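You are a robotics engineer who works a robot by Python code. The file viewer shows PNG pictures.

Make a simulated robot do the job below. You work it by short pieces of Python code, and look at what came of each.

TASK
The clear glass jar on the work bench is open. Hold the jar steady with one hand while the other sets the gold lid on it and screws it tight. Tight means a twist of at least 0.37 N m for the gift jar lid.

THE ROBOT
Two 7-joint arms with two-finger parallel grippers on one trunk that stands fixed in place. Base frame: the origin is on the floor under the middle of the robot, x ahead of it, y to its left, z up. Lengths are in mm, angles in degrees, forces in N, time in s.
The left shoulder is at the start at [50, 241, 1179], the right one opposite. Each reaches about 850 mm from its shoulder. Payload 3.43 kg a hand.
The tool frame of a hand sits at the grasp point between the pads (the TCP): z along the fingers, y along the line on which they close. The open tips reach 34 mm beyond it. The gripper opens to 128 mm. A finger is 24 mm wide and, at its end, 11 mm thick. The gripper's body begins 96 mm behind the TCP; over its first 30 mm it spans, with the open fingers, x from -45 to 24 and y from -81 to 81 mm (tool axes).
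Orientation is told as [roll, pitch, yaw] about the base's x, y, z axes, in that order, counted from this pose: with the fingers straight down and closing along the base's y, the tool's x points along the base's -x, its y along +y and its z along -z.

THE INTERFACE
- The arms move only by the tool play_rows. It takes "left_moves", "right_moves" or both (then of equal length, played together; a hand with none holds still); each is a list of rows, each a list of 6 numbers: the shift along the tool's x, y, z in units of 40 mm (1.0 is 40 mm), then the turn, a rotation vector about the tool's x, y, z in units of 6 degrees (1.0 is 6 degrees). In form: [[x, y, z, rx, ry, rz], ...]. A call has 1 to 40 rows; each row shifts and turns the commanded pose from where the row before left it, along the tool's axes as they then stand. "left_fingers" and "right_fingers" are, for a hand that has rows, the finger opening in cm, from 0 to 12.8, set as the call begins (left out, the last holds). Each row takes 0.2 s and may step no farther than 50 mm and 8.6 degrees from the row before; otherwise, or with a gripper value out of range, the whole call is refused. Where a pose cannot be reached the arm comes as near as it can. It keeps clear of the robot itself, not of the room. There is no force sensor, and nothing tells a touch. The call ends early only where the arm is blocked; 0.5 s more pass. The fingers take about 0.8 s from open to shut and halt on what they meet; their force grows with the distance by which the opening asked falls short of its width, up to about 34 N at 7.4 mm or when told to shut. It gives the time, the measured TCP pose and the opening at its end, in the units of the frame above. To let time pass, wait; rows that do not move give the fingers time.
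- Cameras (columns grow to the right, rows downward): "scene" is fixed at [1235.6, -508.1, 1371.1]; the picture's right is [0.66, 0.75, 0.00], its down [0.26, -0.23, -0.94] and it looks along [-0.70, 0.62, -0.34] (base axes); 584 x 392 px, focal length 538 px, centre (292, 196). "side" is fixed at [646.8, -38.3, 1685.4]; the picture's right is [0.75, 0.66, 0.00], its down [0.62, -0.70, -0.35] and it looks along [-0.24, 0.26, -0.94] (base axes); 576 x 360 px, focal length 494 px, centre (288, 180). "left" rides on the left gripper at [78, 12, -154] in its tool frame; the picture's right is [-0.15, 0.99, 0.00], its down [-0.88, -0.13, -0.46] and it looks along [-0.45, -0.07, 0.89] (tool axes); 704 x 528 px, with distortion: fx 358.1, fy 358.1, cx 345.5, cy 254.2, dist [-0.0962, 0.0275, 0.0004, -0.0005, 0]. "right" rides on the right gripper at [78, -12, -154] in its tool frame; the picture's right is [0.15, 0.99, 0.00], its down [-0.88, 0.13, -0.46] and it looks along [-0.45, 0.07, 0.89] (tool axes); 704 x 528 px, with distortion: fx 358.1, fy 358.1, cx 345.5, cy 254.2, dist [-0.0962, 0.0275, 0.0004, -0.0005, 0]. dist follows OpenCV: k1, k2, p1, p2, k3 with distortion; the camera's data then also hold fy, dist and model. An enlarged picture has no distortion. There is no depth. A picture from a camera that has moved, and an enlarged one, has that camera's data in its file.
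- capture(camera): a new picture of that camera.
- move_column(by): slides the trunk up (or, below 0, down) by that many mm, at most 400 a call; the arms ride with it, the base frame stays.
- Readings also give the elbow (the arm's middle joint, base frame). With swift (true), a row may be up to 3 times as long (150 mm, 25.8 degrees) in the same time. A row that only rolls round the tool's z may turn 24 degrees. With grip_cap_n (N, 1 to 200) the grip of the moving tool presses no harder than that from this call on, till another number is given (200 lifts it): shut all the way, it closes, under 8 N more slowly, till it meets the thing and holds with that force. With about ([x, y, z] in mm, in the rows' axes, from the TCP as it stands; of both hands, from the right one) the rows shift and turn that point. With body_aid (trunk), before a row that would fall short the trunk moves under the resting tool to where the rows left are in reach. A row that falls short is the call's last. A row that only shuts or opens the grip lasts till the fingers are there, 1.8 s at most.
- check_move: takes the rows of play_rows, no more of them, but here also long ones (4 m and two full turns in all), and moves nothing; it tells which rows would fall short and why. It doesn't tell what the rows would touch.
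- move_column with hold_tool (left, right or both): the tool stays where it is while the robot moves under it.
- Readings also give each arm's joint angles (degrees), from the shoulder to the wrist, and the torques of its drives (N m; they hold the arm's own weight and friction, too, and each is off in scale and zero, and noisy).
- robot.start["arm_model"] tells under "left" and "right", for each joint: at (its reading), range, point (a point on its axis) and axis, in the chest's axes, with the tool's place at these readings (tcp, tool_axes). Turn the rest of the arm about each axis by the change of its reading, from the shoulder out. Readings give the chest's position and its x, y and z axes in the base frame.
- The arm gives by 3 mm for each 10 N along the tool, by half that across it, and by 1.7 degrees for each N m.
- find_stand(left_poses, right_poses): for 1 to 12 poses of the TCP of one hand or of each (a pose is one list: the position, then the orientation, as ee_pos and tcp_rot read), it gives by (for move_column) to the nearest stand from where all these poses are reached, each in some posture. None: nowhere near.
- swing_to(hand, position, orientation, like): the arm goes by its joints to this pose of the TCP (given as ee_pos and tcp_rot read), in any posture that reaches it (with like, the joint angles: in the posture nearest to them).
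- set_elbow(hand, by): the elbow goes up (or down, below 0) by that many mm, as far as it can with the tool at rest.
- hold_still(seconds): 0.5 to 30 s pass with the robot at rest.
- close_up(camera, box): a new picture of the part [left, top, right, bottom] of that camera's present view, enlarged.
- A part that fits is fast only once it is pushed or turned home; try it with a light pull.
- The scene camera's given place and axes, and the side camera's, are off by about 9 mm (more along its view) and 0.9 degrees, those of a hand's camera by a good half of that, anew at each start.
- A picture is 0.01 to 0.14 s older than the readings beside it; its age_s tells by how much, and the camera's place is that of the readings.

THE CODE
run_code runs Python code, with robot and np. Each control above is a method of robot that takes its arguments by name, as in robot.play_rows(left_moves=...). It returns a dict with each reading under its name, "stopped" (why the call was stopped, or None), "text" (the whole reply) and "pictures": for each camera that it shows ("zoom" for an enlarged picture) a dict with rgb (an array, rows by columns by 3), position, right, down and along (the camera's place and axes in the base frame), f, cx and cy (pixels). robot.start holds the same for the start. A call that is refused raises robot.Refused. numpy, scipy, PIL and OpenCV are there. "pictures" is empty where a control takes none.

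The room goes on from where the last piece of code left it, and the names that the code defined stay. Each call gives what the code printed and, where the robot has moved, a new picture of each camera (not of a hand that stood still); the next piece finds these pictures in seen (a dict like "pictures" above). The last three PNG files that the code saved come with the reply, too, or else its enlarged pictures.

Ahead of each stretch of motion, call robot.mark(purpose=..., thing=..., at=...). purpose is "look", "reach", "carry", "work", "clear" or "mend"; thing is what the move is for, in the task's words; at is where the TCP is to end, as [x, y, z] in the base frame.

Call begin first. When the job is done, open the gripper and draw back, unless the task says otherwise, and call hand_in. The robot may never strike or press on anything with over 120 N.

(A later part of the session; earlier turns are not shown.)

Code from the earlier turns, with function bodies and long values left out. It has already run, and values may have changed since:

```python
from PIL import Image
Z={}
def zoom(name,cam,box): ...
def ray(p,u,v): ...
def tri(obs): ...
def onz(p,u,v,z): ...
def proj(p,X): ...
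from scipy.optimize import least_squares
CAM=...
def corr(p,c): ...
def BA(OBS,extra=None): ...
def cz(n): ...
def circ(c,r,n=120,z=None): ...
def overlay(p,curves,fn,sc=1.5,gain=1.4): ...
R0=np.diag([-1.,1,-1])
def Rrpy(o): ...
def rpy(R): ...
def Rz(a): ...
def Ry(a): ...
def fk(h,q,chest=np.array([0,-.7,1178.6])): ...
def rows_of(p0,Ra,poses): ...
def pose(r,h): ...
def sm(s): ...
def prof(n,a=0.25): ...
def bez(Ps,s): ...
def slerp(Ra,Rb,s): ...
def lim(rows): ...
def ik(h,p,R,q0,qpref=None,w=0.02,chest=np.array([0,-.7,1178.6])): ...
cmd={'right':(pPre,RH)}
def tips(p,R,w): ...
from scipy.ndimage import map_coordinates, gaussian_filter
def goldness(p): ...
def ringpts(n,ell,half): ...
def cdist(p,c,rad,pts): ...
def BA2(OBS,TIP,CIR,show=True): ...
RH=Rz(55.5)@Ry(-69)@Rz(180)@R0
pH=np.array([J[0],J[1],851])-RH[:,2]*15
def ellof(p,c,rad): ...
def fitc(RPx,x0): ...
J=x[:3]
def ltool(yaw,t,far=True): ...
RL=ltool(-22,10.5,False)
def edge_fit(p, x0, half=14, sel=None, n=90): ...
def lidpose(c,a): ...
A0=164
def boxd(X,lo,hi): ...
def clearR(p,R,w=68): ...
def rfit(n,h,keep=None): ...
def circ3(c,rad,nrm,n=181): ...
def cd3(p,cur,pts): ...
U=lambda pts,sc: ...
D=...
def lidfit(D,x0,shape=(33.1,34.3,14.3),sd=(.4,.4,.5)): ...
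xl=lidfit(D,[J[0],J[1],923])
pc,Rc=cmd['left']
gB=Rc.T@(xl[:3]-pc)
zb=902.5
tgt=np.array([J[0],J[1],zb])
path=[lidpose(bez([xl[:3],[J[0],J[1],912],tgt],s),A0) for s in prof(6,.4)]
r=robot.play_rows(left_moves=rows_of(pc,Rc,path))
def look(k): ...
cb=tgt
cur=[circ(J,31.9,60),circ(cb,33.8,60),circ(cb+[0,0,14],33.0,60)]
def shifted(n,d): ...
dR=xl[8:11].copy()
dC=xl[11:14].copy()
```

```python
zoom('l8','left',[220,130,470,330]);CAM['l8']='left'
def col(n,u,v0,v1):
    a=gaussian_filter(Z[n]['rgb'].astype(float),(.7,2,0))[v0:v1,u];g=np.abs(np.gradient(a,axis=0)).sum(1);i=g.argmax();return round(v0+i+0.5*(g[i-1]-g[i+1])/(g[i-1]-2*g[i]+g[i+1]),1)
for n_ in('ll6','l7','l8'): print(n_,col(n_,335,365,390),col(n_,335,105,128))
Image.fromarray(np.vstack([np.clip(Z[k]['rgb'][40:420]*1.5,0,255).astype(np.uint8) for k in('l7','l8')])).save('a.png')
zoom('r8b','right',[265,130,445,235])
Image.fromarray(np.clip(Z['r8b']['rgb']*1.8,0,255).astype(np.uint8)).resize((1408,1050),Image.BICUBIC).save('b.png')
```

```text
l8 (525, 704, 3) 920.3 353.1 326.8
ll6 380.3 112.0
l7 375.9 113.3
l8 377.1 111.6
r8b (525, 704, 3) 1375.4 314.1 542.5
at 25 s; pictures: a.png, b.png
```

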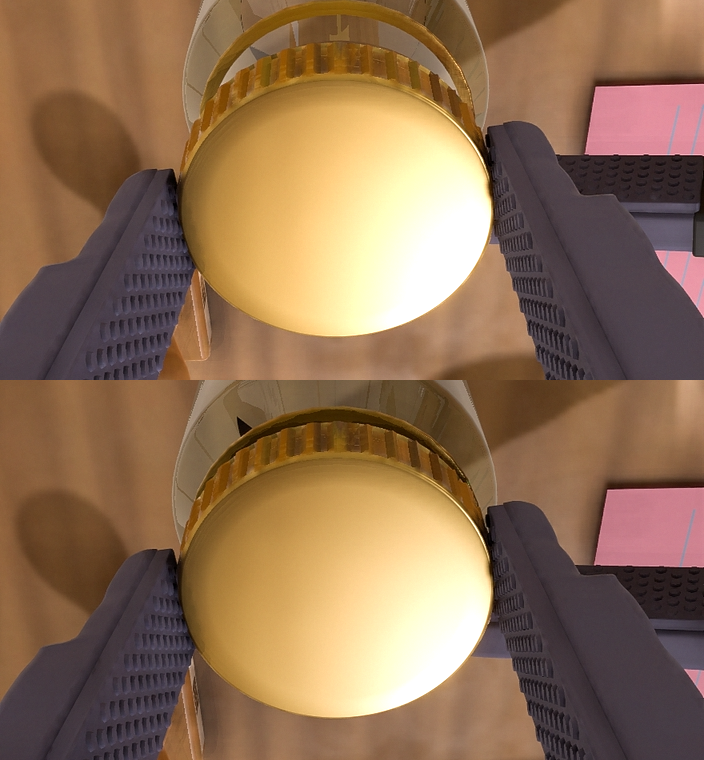

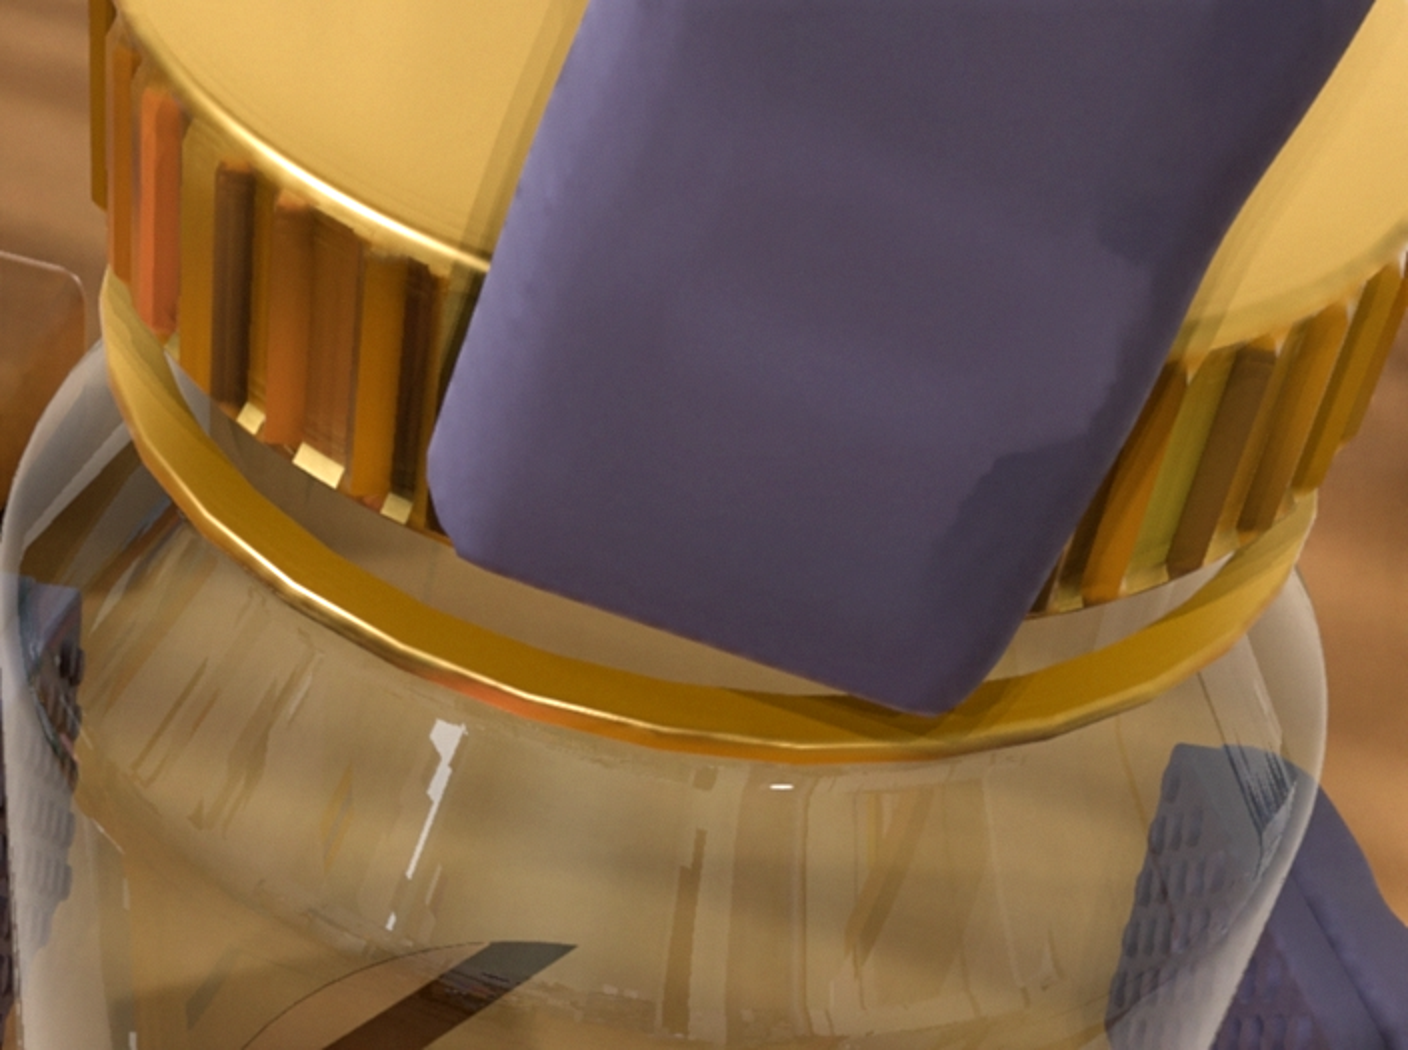

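```python
pc,Rc=cmd['left']
g0=gB.copy();g1=g0+[-0.4,0.3,0.07]
def screwpose(a,z,g):
    R=Rz(a)@RL;return (np.array([J[0],J[1],z])-R@g,R)
zc=lambda a:zb-min(1,(A0-a)/20)*0.8-(A0-a)/360*4.0
path=[screwpose(A0-150*s,zc(A0-150*s),g0+(g1-g0)*min(1,s*3)) for s in prof(21,.12)]
rows=rows_of(pc,Rc,path);ck=robot.check_move(left_moves=rows)['text'];print(lim(rows),ck)
print(np.array([clearR(*x) for x in path]).min(0))
if ck.startswith('every'):
    robot.mark(purpose='work',thing='gold lid',at=[float(x) for x in path[-1][0]])
    r=robot.play_rows(left_moves=rows);print(r['text']);cmd['left']=path[-1];aNow=A0-150;print(path[-1][0],rpy(path[-1][1]))
    look('9');cb=np.array([J[0],J[1],904.7]);cur=[circ(J,31.9,60),circ(cb,33.8,60),circ(cb+[0,0,14],33.0,60)]
    overlay(shifted('r9',dR),cur,'a.png',1.7,1.7);overlay(shifted('c9',dC),cur,'b.png',2,1.7)
```

```text
(np.float64(0.8), np.float64(8.1)) every row is in reach
[39 88 31 19]
clock: 29.3
left_ee_pos: [597.6, 282.0, 943.4]
left_tcp_rot: [-0.3, -10.4, -8.1]
left_gripper_width: 66.4
left_joint angles: [80.6, 41.3, -75.0, 75.3, 76.9, -87.0, 24.3]
left_joint torques: [13.89, 1.19, 6.24, -0.73, -1.01, 0.44, -0.16]
left_elbow: [293.1, 430.9, 1144.6]
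right_ee_pos: [596.1, 268.6, 856.6]
right_tcp_rot: [-0.7, 68.9, -125.3]
right_gripper_width: 78.7
right_joint angles: [59.1, -13.8, -86.3, 41.5, -140.2, 6.7, 22.6]
right_joint torques: [13.28, -6.09, 3.3, 4.69, -0.18, -1.31, -0.31]
right_elbow: [302.5, -145.2, 1024.3]
left joints allow a turn about the tool's z of: [190.0, -150.0]
trunk travel left (down, up): [-350.0, 51.0]
chest position: [-2.0, -0.6, 1178.1]
chest axes: [[1.0, 0.0, 0.0004], [0.0, 1.0, 0.0002], [-0.0004, -0.0002, 1.0]]
[599.05840702 279.06840498 941.20488218] [-1.59027734e-15 -1.05000000e+01 -8.00000000e+00]
r9 (525, 704, 3) 817.8 328.4 488.1
c9 (392, 584, 3) 3275.9 -231.2 -132.5
at 29 s; pictures: scene, left, side, a.png, b.png
```

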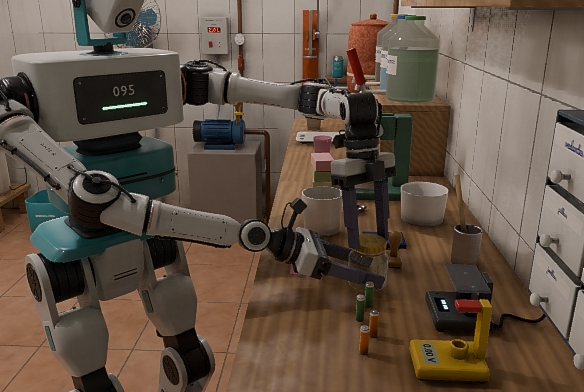

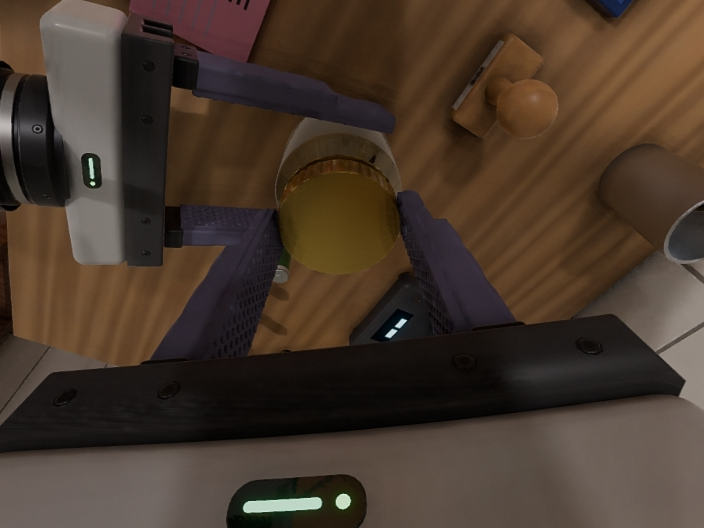

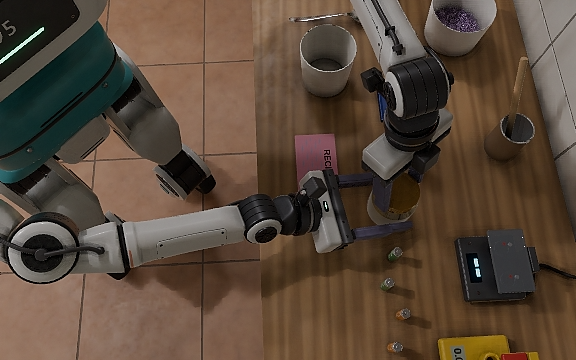

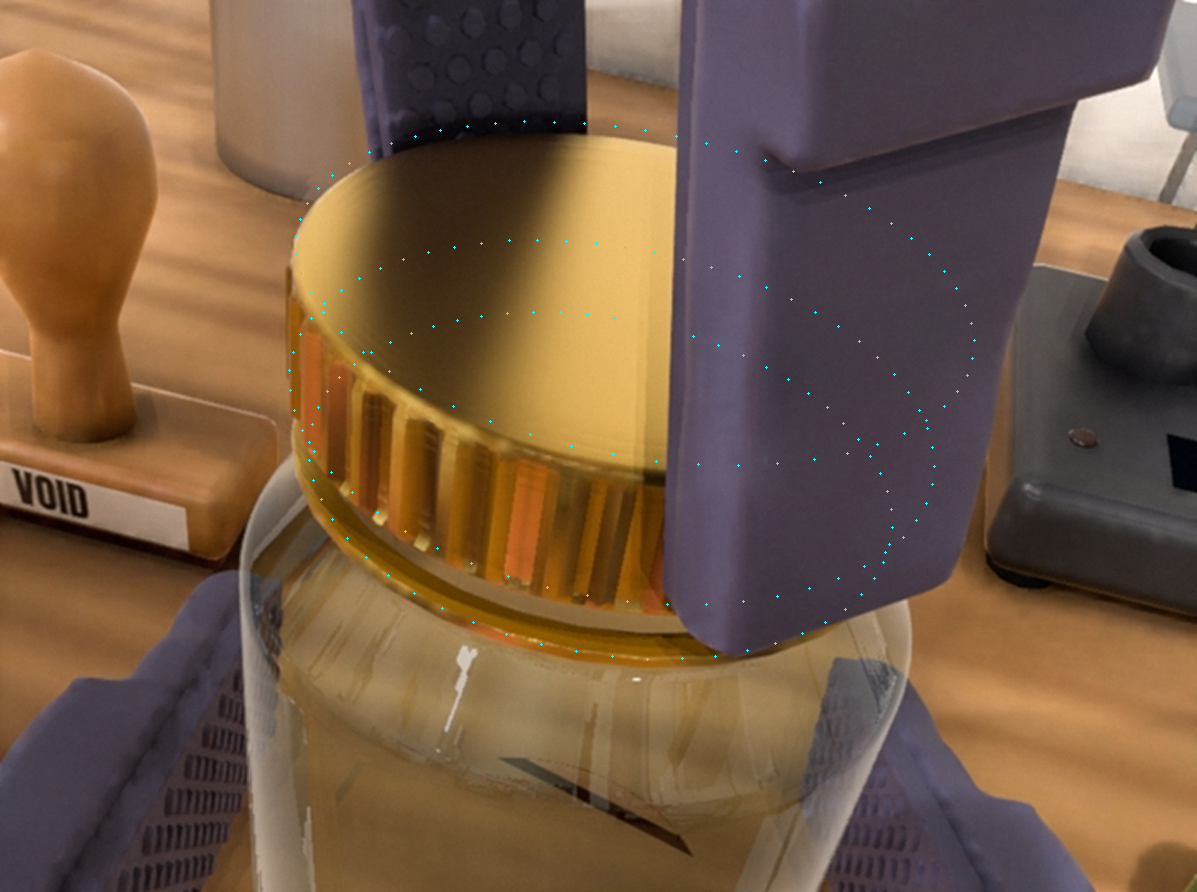

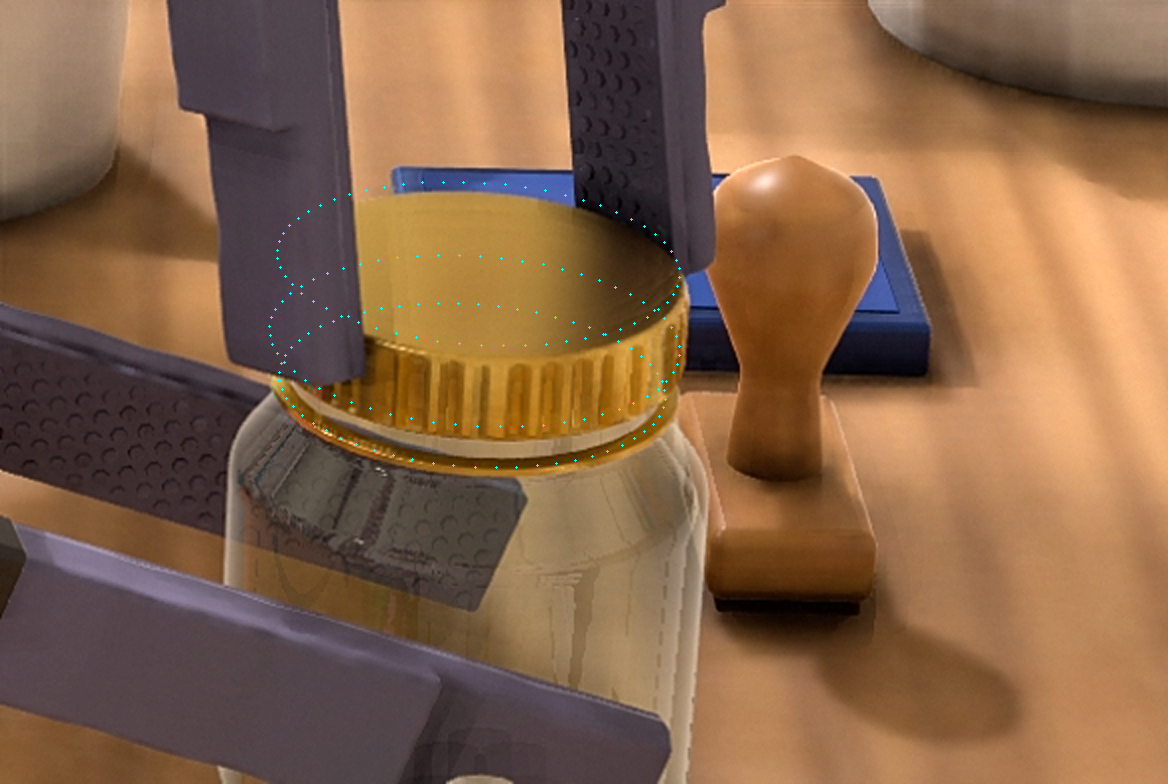

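```python
pc,Rc=cmd['left'];z0=zc(aNow);da=160
path=[screwpose(aNow-da*s,z0-1.2*s,g1) for s in prof(22,.12)]
rows=rows_of(pc,Rc,path);ck=robot.check_move(left_moves=rows)['text'];print(lim(rows),ck)
print(np.array([clearR(*x) for x in path]).min(0))
if ck.startswith('every'):
    robot.mark(purpose='work',thing='gold lid',at=[float(x) for x in path[-1][0]])
    r=robot.play_rows(left_moves=rows);print(r['text']);cmd['left']=path[-1];aNow-=da;print(path[-1][0],rpy(path[-1][1]))
    look('10')
    overlay(shifted('r10',dR),cur,'a.png',1.7,1.7);overlay(shifted('c10',dC),cur,'b.png',2,1.7)
```

```text
(np.float64(0.8), np.float64(8.2)) every row is in reach
[39 88 31 19]
clock: 34.2
left_ee_pos: [610.5, 280.6, 940.4]
left_tcp_rot: [0.0, -10.6, -167.8]
left_gripper_width: 67.2
left_joint angles: [87.9, 16.5, -82.1, 24.6, 86.2, -101.1, -159.6]
left_joint torques: [17.54, -0.8, 3.54, 0.62, 0.09, -0.09, -0.54]
left_elbow: [353.5, 312.8, 1168.9]
right_ee_pos: [598.5, 268.8, 856.5]
right_tcp_rot: [-0.2, 69.0, -125.4]
right_gripper_width: 78.7
right_joint angles: [58.2, -14.1, -84.0, 41.4, -142.3, 7.6, 22.2]
right_joint torques: [12.04, -5.09, 1.48, 4.92, -0.03, -0.83, -0.31]
right_elbow: [302.1, -146.2, 1023.5]
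left joints allow a turn about the tool's z of: [10.0, -330.0]
trunk travel left (down, up): [-350.0, 51.0]
chest position: [0.3, -0.1, 1177.0]
chest axes: [[1.0, 0.0, 0.0], [0.0, 1.0, 0.0001], [0.0, -0.0001, 1.0]]
[609.7683735  279.08690821 940.00488218] [   0.   -10.5 -168. ]
r10 (525, 704, 3) 817.8 328.4 488.1
c10 (392, 584, 3) 3275.9 -231.2 -132.5
at 34 s; pictures: scene, left, side, a.png, b.png
```

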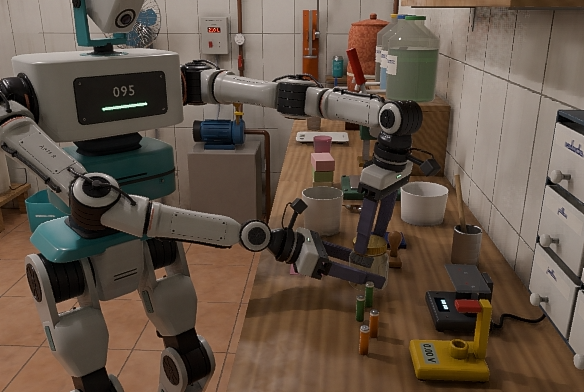

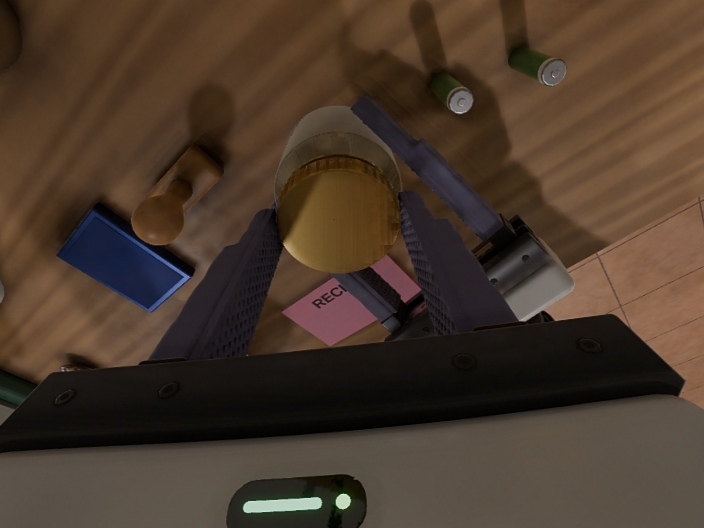

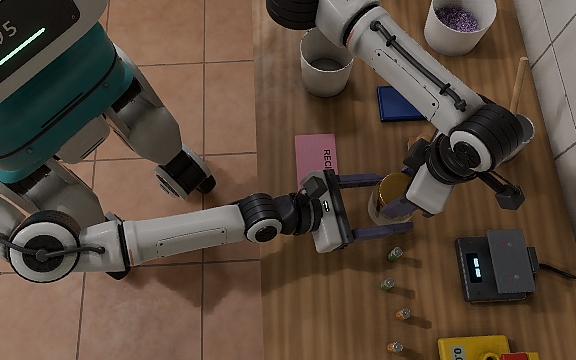

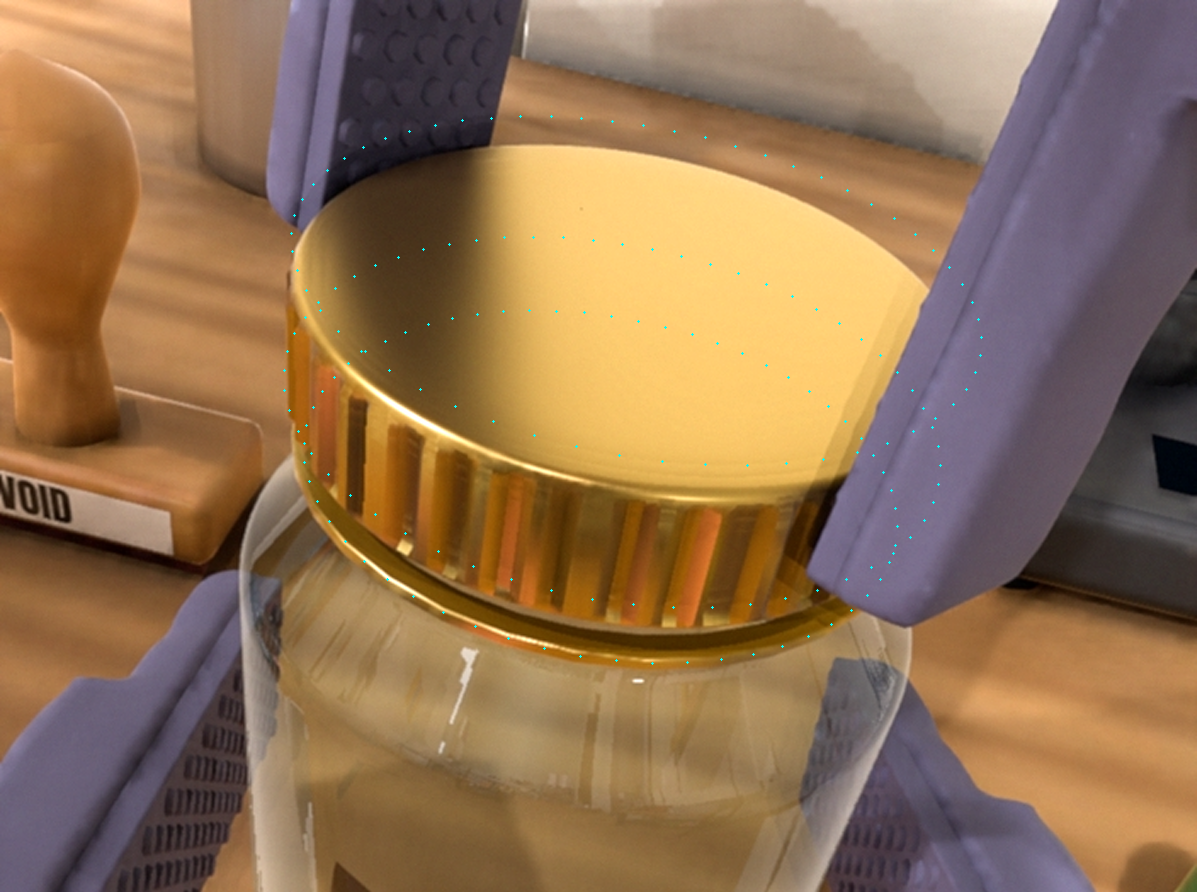

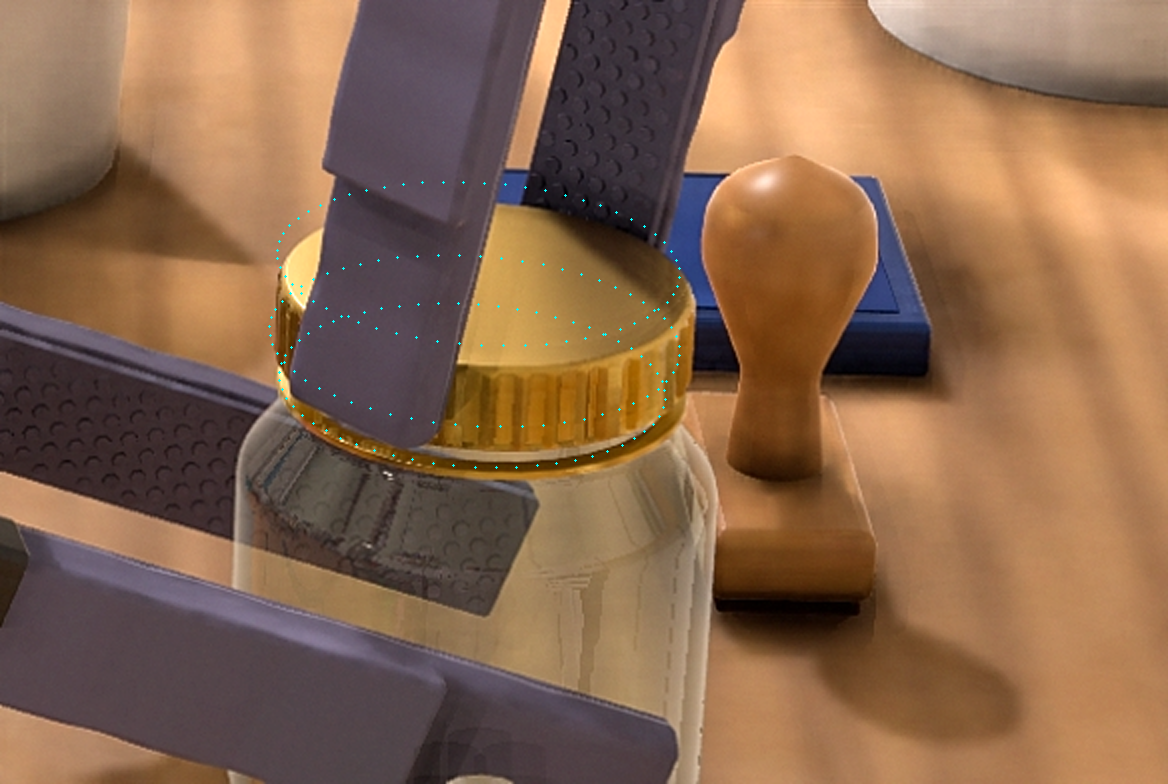

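```python
t=robot.capture(camera='left');print([k for k in t.keys()])
if 'left_joint torques' in t:
    tq=np.array([robot.capture(camera='side')['left_joint torques'] for _ in range(8)]);print(tq.mean(0).round(2),tq.std(0).round(2))
pc,Rc=cmd['left'];z1=z0-1.2
path=[screwpose(aNow-6*s,z1,g1) for s in (.33,.67,1)]
rowsT=rows_of(pc,Rc,path);print(robot.check_move(left_moves=rowsT)['text'])
zoom('l10','left',[220,130,470,330]);CAM['l10']='left'
Image.fromarray(np.vstack([np.clip(Z[k]['rgb'][40:420]*1.5,0,255).astype(np.uint8) for k in('l8','l10')])).save('a.png')
```

```text
['stopped', 'text', 'taken', 'pictures']
every row is in reach
l10 (525, 704, 3) 920.3 353.1 326.8
at 34 s; pictures: scene, side, a.png
```

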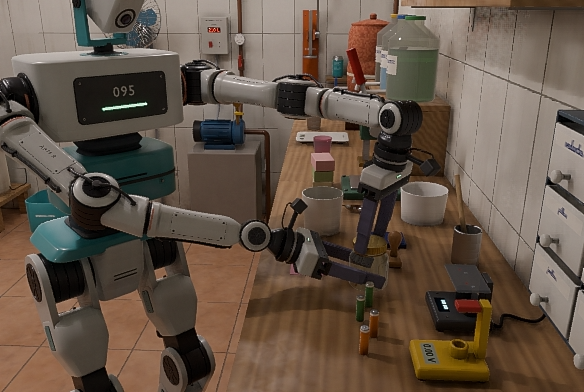

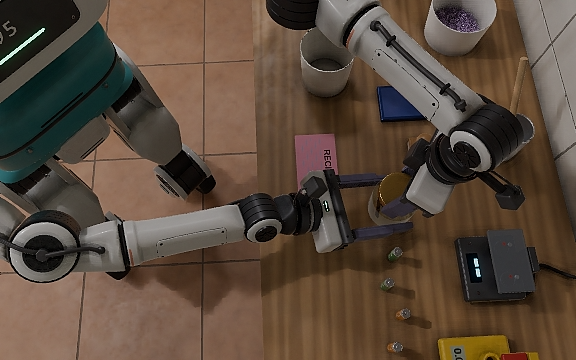

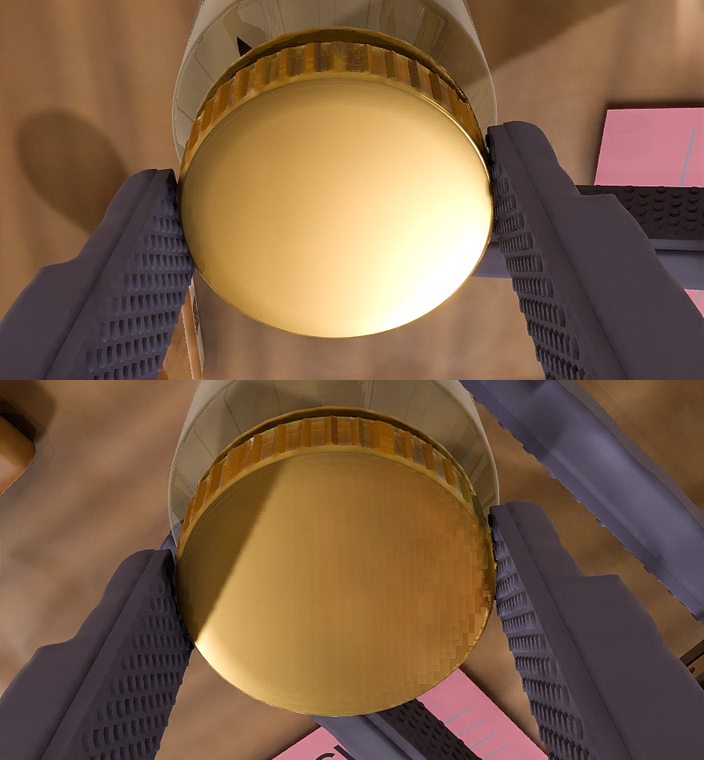

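```python
robot.mark(purpose='work',thing='gold lid',at=[float(x) for x in path[-1][0]])
r=robot.play_rows(left_moves=[[0]*6]*2+rowsT,grip_cap_n=26);print(r['text']);cmd['left']=path[-1];aNow-=6;print(path[-1][0],rpy(path[-1][1]))
look('11');zoom('l11','left',[220,130,470,330]);CAM['l11']='left'
Image.fromarray(np.vstack([np.clip(Z[k]['rgb'][40:420]*1.6,0,255).astype(np.uint8) for k in('r10','r11')])).save('a.png')
Image.fromarray(np.vstack([np.clip(Z[k]['rgb'][40:420]*1.5,0,255).astype(np.uint8) for k in('l10','l11')])).save('b.png')
```

```text
clock: 35.5
left_ee_pos: [610.2, 279.7, 941.0]
left_tcp_rot: [-0.2, -10.8, -173.3]
left_gripper_width: 66.9
left_joint angles: [88.0, 15.2, -82.4, 22.9, 85.3, -101.5, -165.5]
left_joint torques: [18.16, -2.26, 2.91, 0.91, 0.03, 0.72, -0.84]
left_elbow: [354.2, 303.7, 1167.8]
right_ee_pos: [599.2, 268.3, 855.9]
right_tcp_rot: [-1.2, 68.9, -126.8]
right_gripper_width: 78.7
right_joint angles: [57.7, -14.4, -82.8, 41.2, -143.2, 8.2, 22.2]
right_joint torques: [11.31, -5.34, 1.77, 4.85, -0.37, -0.92, -0.57]
right_elbow: [299.8, -143.7, 1022.1]
left joints allow a turn about the tool's z of: [0.0, -330.0]
trunk travel left (down, up): [-350.0, 51.0]
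chest position: [-0.2, -0.2, 1177.1]
chest axes: [[1.0, 0.0, 0.0006], [0.0, 1.0, 0.0003], [-0.0006, -0.0003, 1.0]]
[609.83871304 278.5221073  940.00488218] [   0.   -10.5 -174. ]
r11 (525, 704, 3) 817.8 328.4 488.1
c11 (392, 584, 3) 3275.9 -231.2 -132.5
l11 (525, 704, 3) 920.3 353.1 326.8
at 36 s; pictures: scene, left, side, a.png, b.png
```

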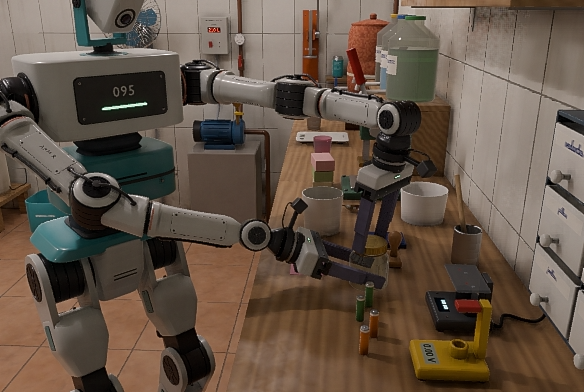

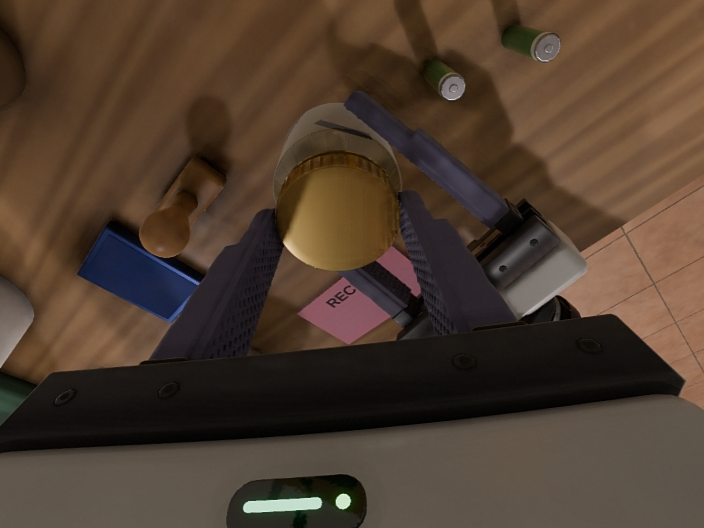

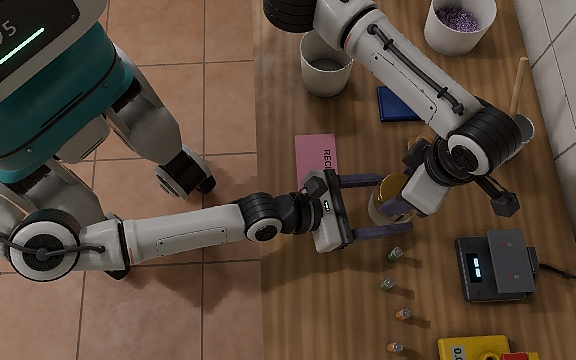

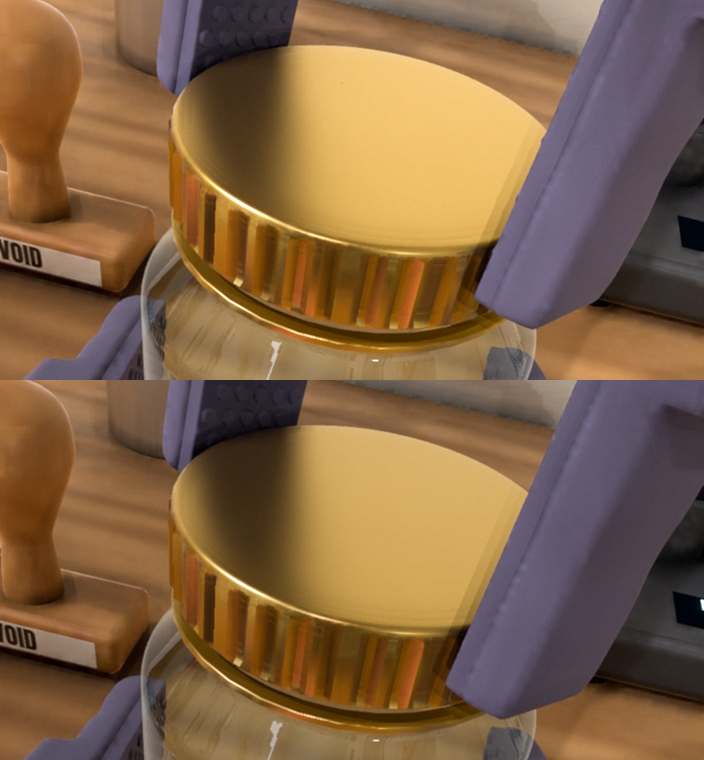

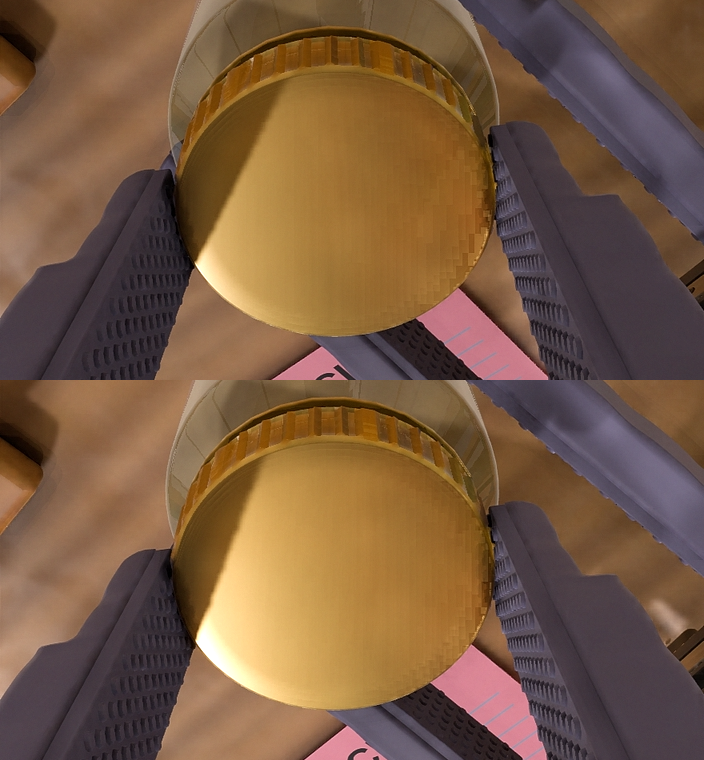

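```python
pc,Rc=cmd['left']
pE=np.array([545,335,1075.]);RE=Rz(-160)@R0
path=[(bez([pc,pc+[-2,0,70],pc+[-15,10,110],pE],s),slerp(Rc,RE,sm(s))) for s in prof(11,.3)]
rows=rows_of(pc,Rc,path);ck=robot.check_move(left_moves=rows)['text'];print(lim(rows),ck)
print(np.array([clearR(*x,w=92) for x in path]).min(0))
if ck.startswith('every'):
    robot.mark(purpose='clear',thing='gold lid',at=[float(x) for x in pE])
    r=robot.play_rows(left_moves=[[0]*6],left_fingers=9.2);print(r['left_gripper_width'],r['left_joint torques'],r['right_ee_pos'],r['right_tcp_rot'])
    if r['left_gripper_width']>85:
        r=robot.play_rows(left_moves=rows);print(r['text']);cmd['left']=path[-1]
    look('12')
    Image.fromarray(np.clip(Z['r12']['rgb']*1.6,0,255).astype(np.uint8)).resize((1408,1050),Image.BICUBIC).save('a.png')
    Image.fromarray(np.clip(Z['c12']['rgb']*1.6,0,255).astype(np.uint8)).resize((1168,784),Image.BICUBIC).save('b.png')
```

```text
(np.float64(22.3), np.float64(3.4)) every row is in reach
[35 89 49 23]
92.1 [17.48, -0.47, 3.14, 0.12, 0.11, -0.17, -0.09] [595.9, 269.0, 855.9] [-0.2, 69.1, -124.3]
clock: 38.9
left_ee_pos: [547.0, 334.6, 1074.6]
left_tcp_rot: [-0.1, 0.1, -159.9]
left_gripper_width: 92.1
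left_joint angles: [99.9, 44.6, -80.9, 70.4, 91.2, -107.4, -133.5]
left_joint torques: [14.63, -2.35, 6.23, -1.15, 0.11, -0.14, -0.12]
left_elbow: [280.1, 444.3, 1219.9]
right_ee_pos: [596.2, 269.3, 856.3]
right_tcp_rot: [-0.2, 69.0, -124.4]
right_gripper_width: 78.7
right_joint angles: [59.0, -13.6, -86.2, 42.0, -140.3, 6.9, 22.3]
right_joint torques: [13.9, -4.64, 2.91, 4.42, 0.03, -1.36, -0.13]
right_elbow: [305.0, -146.0, 1027.7]
left joints allow a turn about the tool's z of: [30.0, -300.0]
trunk travel left (down, up): [-350.0, 51.0]
chest position: [0.4, -0.1, 1177.5]
chest axes: [[1.0, 0.0, -0.0001], [0.0, 1.0, 0.0001], [0.0001, -0.0001, 1.0]]
r12 (525, 704, 3) 817.8 328.4 488.1
c12 (392, 584, 3) 3275.9 -231.2 -132.5
at 39 s; pictures: scene, right, left, side, a.png, b.png
```

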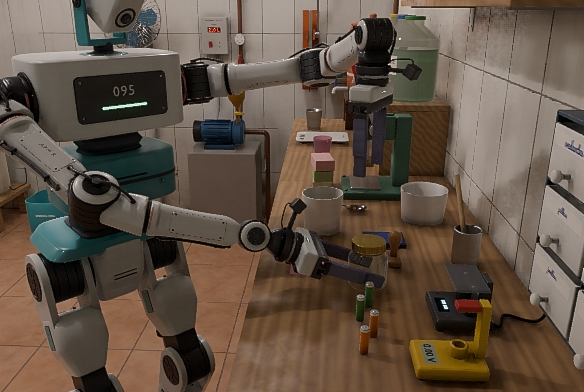

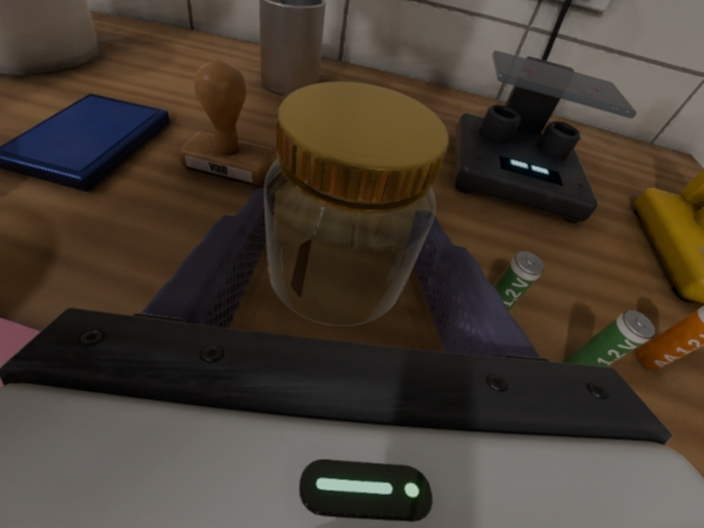

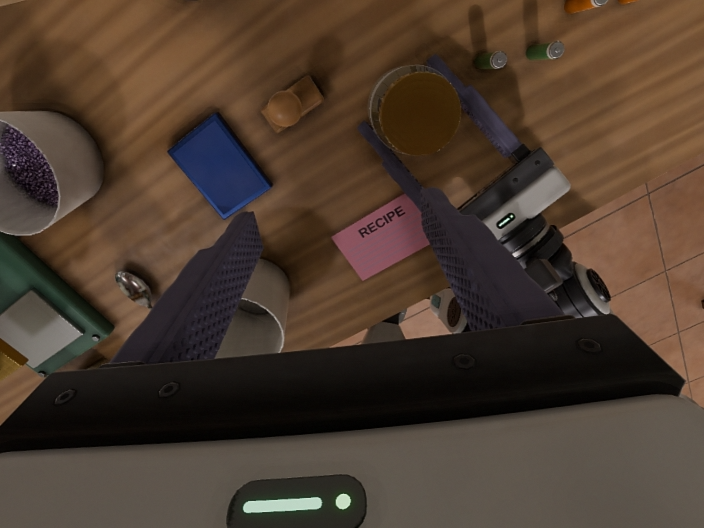

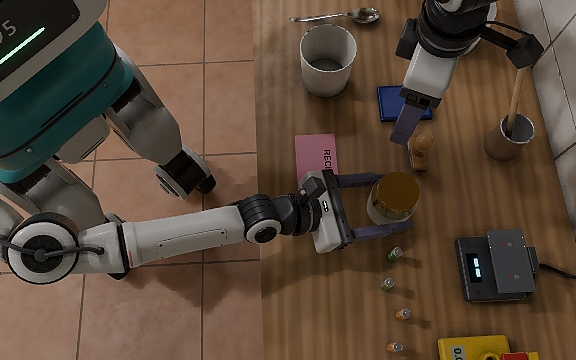

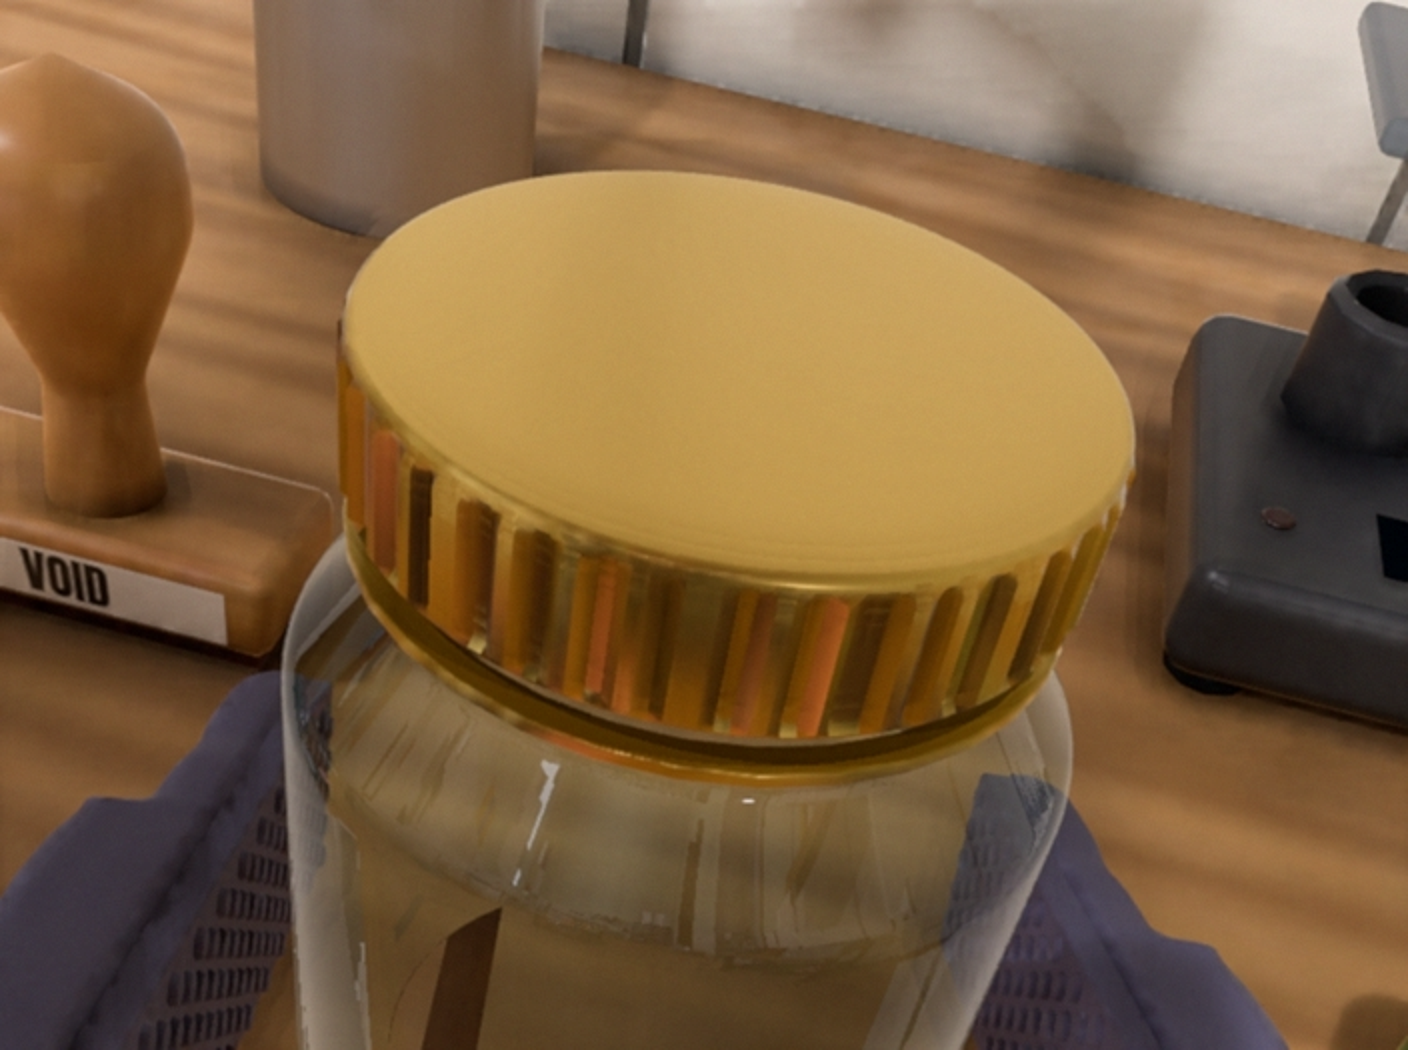

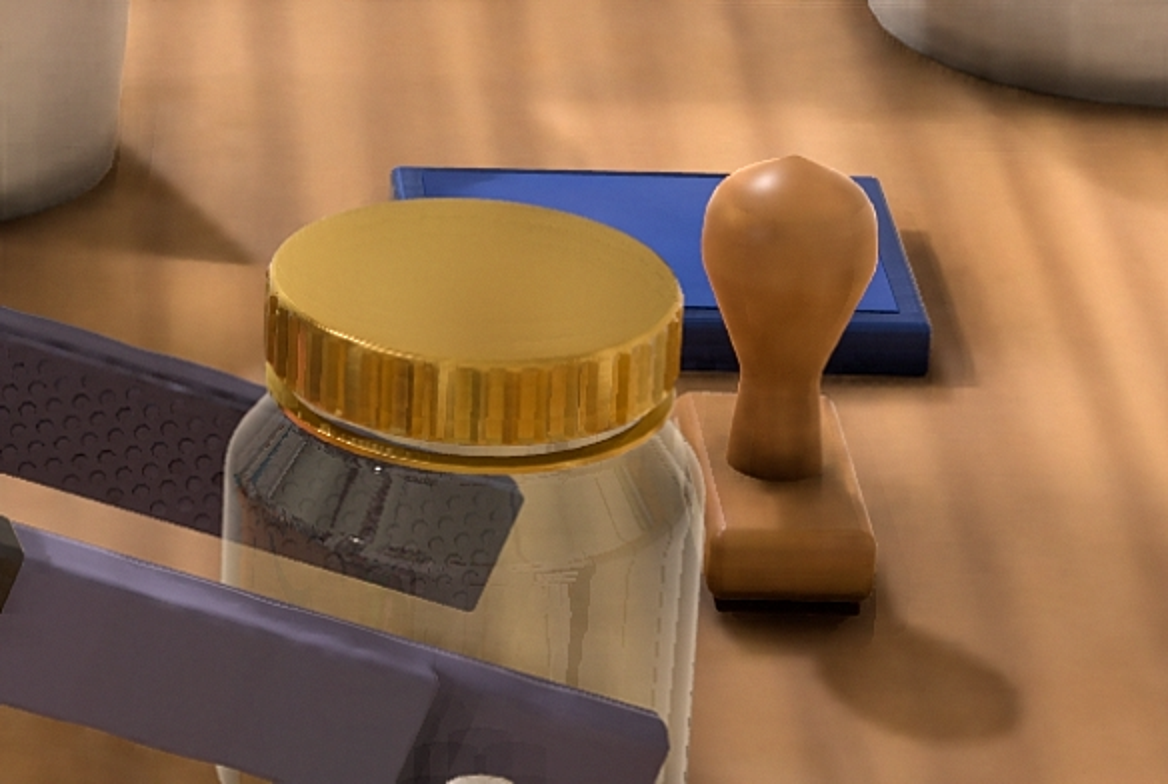

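```python
D2={'r12':dict(top=U([(350,290),(385,238),(450,200),(540,176),(640,170),(760,181),(880,210),(990,262),(1080,335),(1127,405),(440,462),(560,530),(680,570),(800,586),(900,582),(1020,555)],2),
 bot=U([(400,598),(470,650),(560,698),(660,728),(780,740),(880,733),(970,708),(1030,680)],2),
 ring=U([(385,602),(440,660),(520,712),(600,745),(690,766),(780,771),(870,763),(950,738),(1010,703)],2)),
'c12':dict(top=U([(275,252),(310,222),(370,204),(450,197),(530,204),(600,223),(655,252),(680,285),(300,310),(350,337),(420,355)],2),
 bot=U([(275,380),(310,409),(370,432),(450,444),(520,445),(590,435),(650,410)],2))}
x2=lidfit(D2,[J[0],J[1],901.5])
if np.hypot(*np.degrees(x2[3:5]))<2.5:
    pO=pH-RH[:,2]*125+[0,0,15]
    path=[(bez([pH,pH-RH[:,2]*80,pO],s),RH) for s in prof(8,.3)]
    rows=rows_of(pH,RH,path);ck=robot.check_move(right_moves=rows)['text'];print(lim(rows),ck)
    if ck.startswith('every'):
        robot.mark(purpose='clear',thing='clear glass jar',at=[float(x) for x in pO])
        r=robot.play_rows(right_moves=[[0]*6],right_fingers=10.2);print(r['right_gripper_width'])
        if r['right_gripper_width']>96:
            r=robot.play_rows(right_moves=rows);print(r['text'])
        zoom('cend','scene',[270,220,420,370])
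```

```text
r12 top 0.2; r12 bot 0.22; r12 ring 0.2; c12 top 0.32; c12 bot 0.27; 
bottom [604.56 278.65 901.57] minus J [0.15 0.52 5.09] tilt [-0.29 -0.3 ] shape [33.44 34.22 14.35] cam [-0.2  0.4 -0.7  0.4  0.6 -0.1]
(np.float64(25.8), np.float64(0.0)) every row is in reach
101.6
clock: 41.5
left_ee_pos: [547.0, 334.6, 1074.5]
left_tcp_rot: [-0.1, 0.1, -160.0]
left_gripper_width: 92.1
left_joint angles: [99.8, 44.6, -80.9, 70.4, 91.2, -107.4, -133.5]
left_joint torques: [14.59, -2.09, 6.13, -0.85, 0.0, -0.07, -0.06]
left_elbow: [280.5, 446.0, 1220.4]
right_ee_pos: [530.1, 172.6, 917.1]
right_tcp_rot: [-0.3, 68.9, -124.7]
right_gripper_width: 101.6
right_joint angles: [48.2, 11.4, -70.9, 90.1, -156.0, 30.8, 26.6]
right_joint torques: [11.99, -2.83, 4.69, 5.38, -0.19, -1.22, -0.12]
right_elbow: [288.6, -286.3, 977.6]
right joints allow a turn about the tool's z of: [110.0, -220.0]
trunk travel left (down, up): [-350.0, 51.0]
chest position: [-0.3, -0.3, 1179.6]
chest axes: [[1.0, 0.0, 0.0001], [0.0, 1.0, 0.0], [-0.0001, 0.0, 1.0]]
cend (392, 584, 3) 1407.3 153.5 -62.7
at 42 s; pictures: scene, right, side, 165_zoom.png
```

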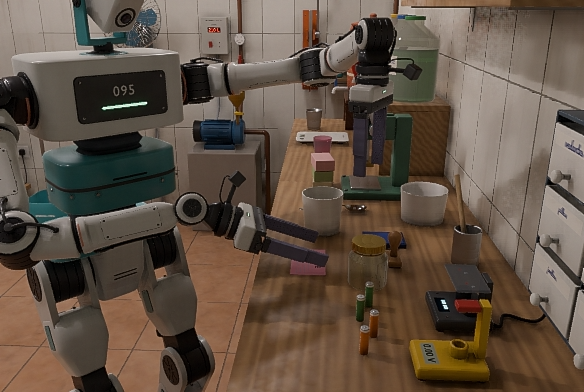

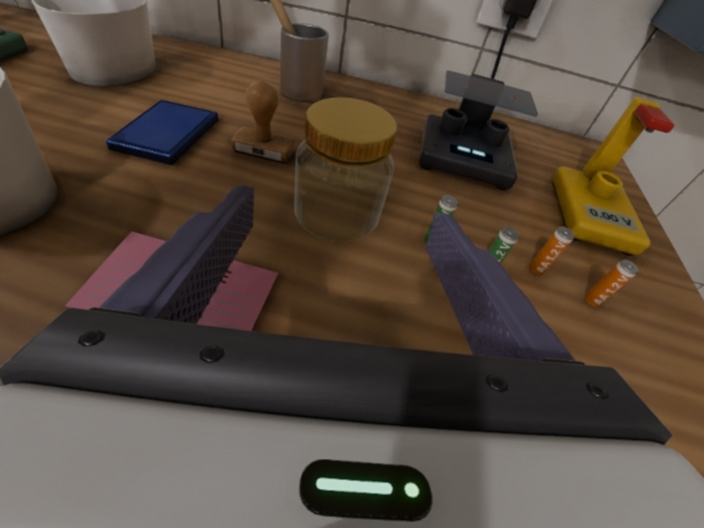

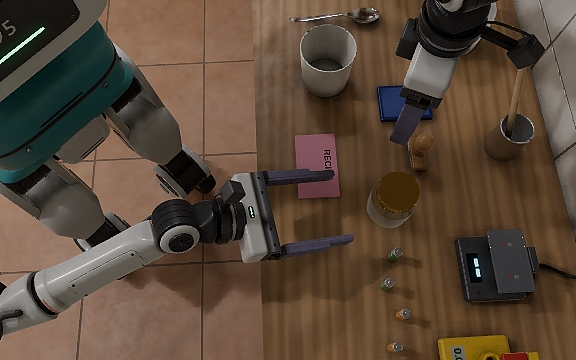

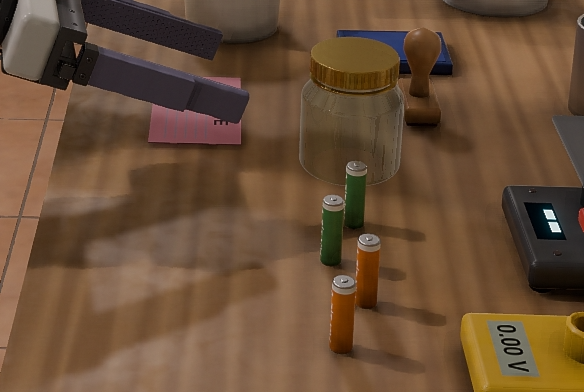

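Request:
hand_in()

```text
Handed in.
```

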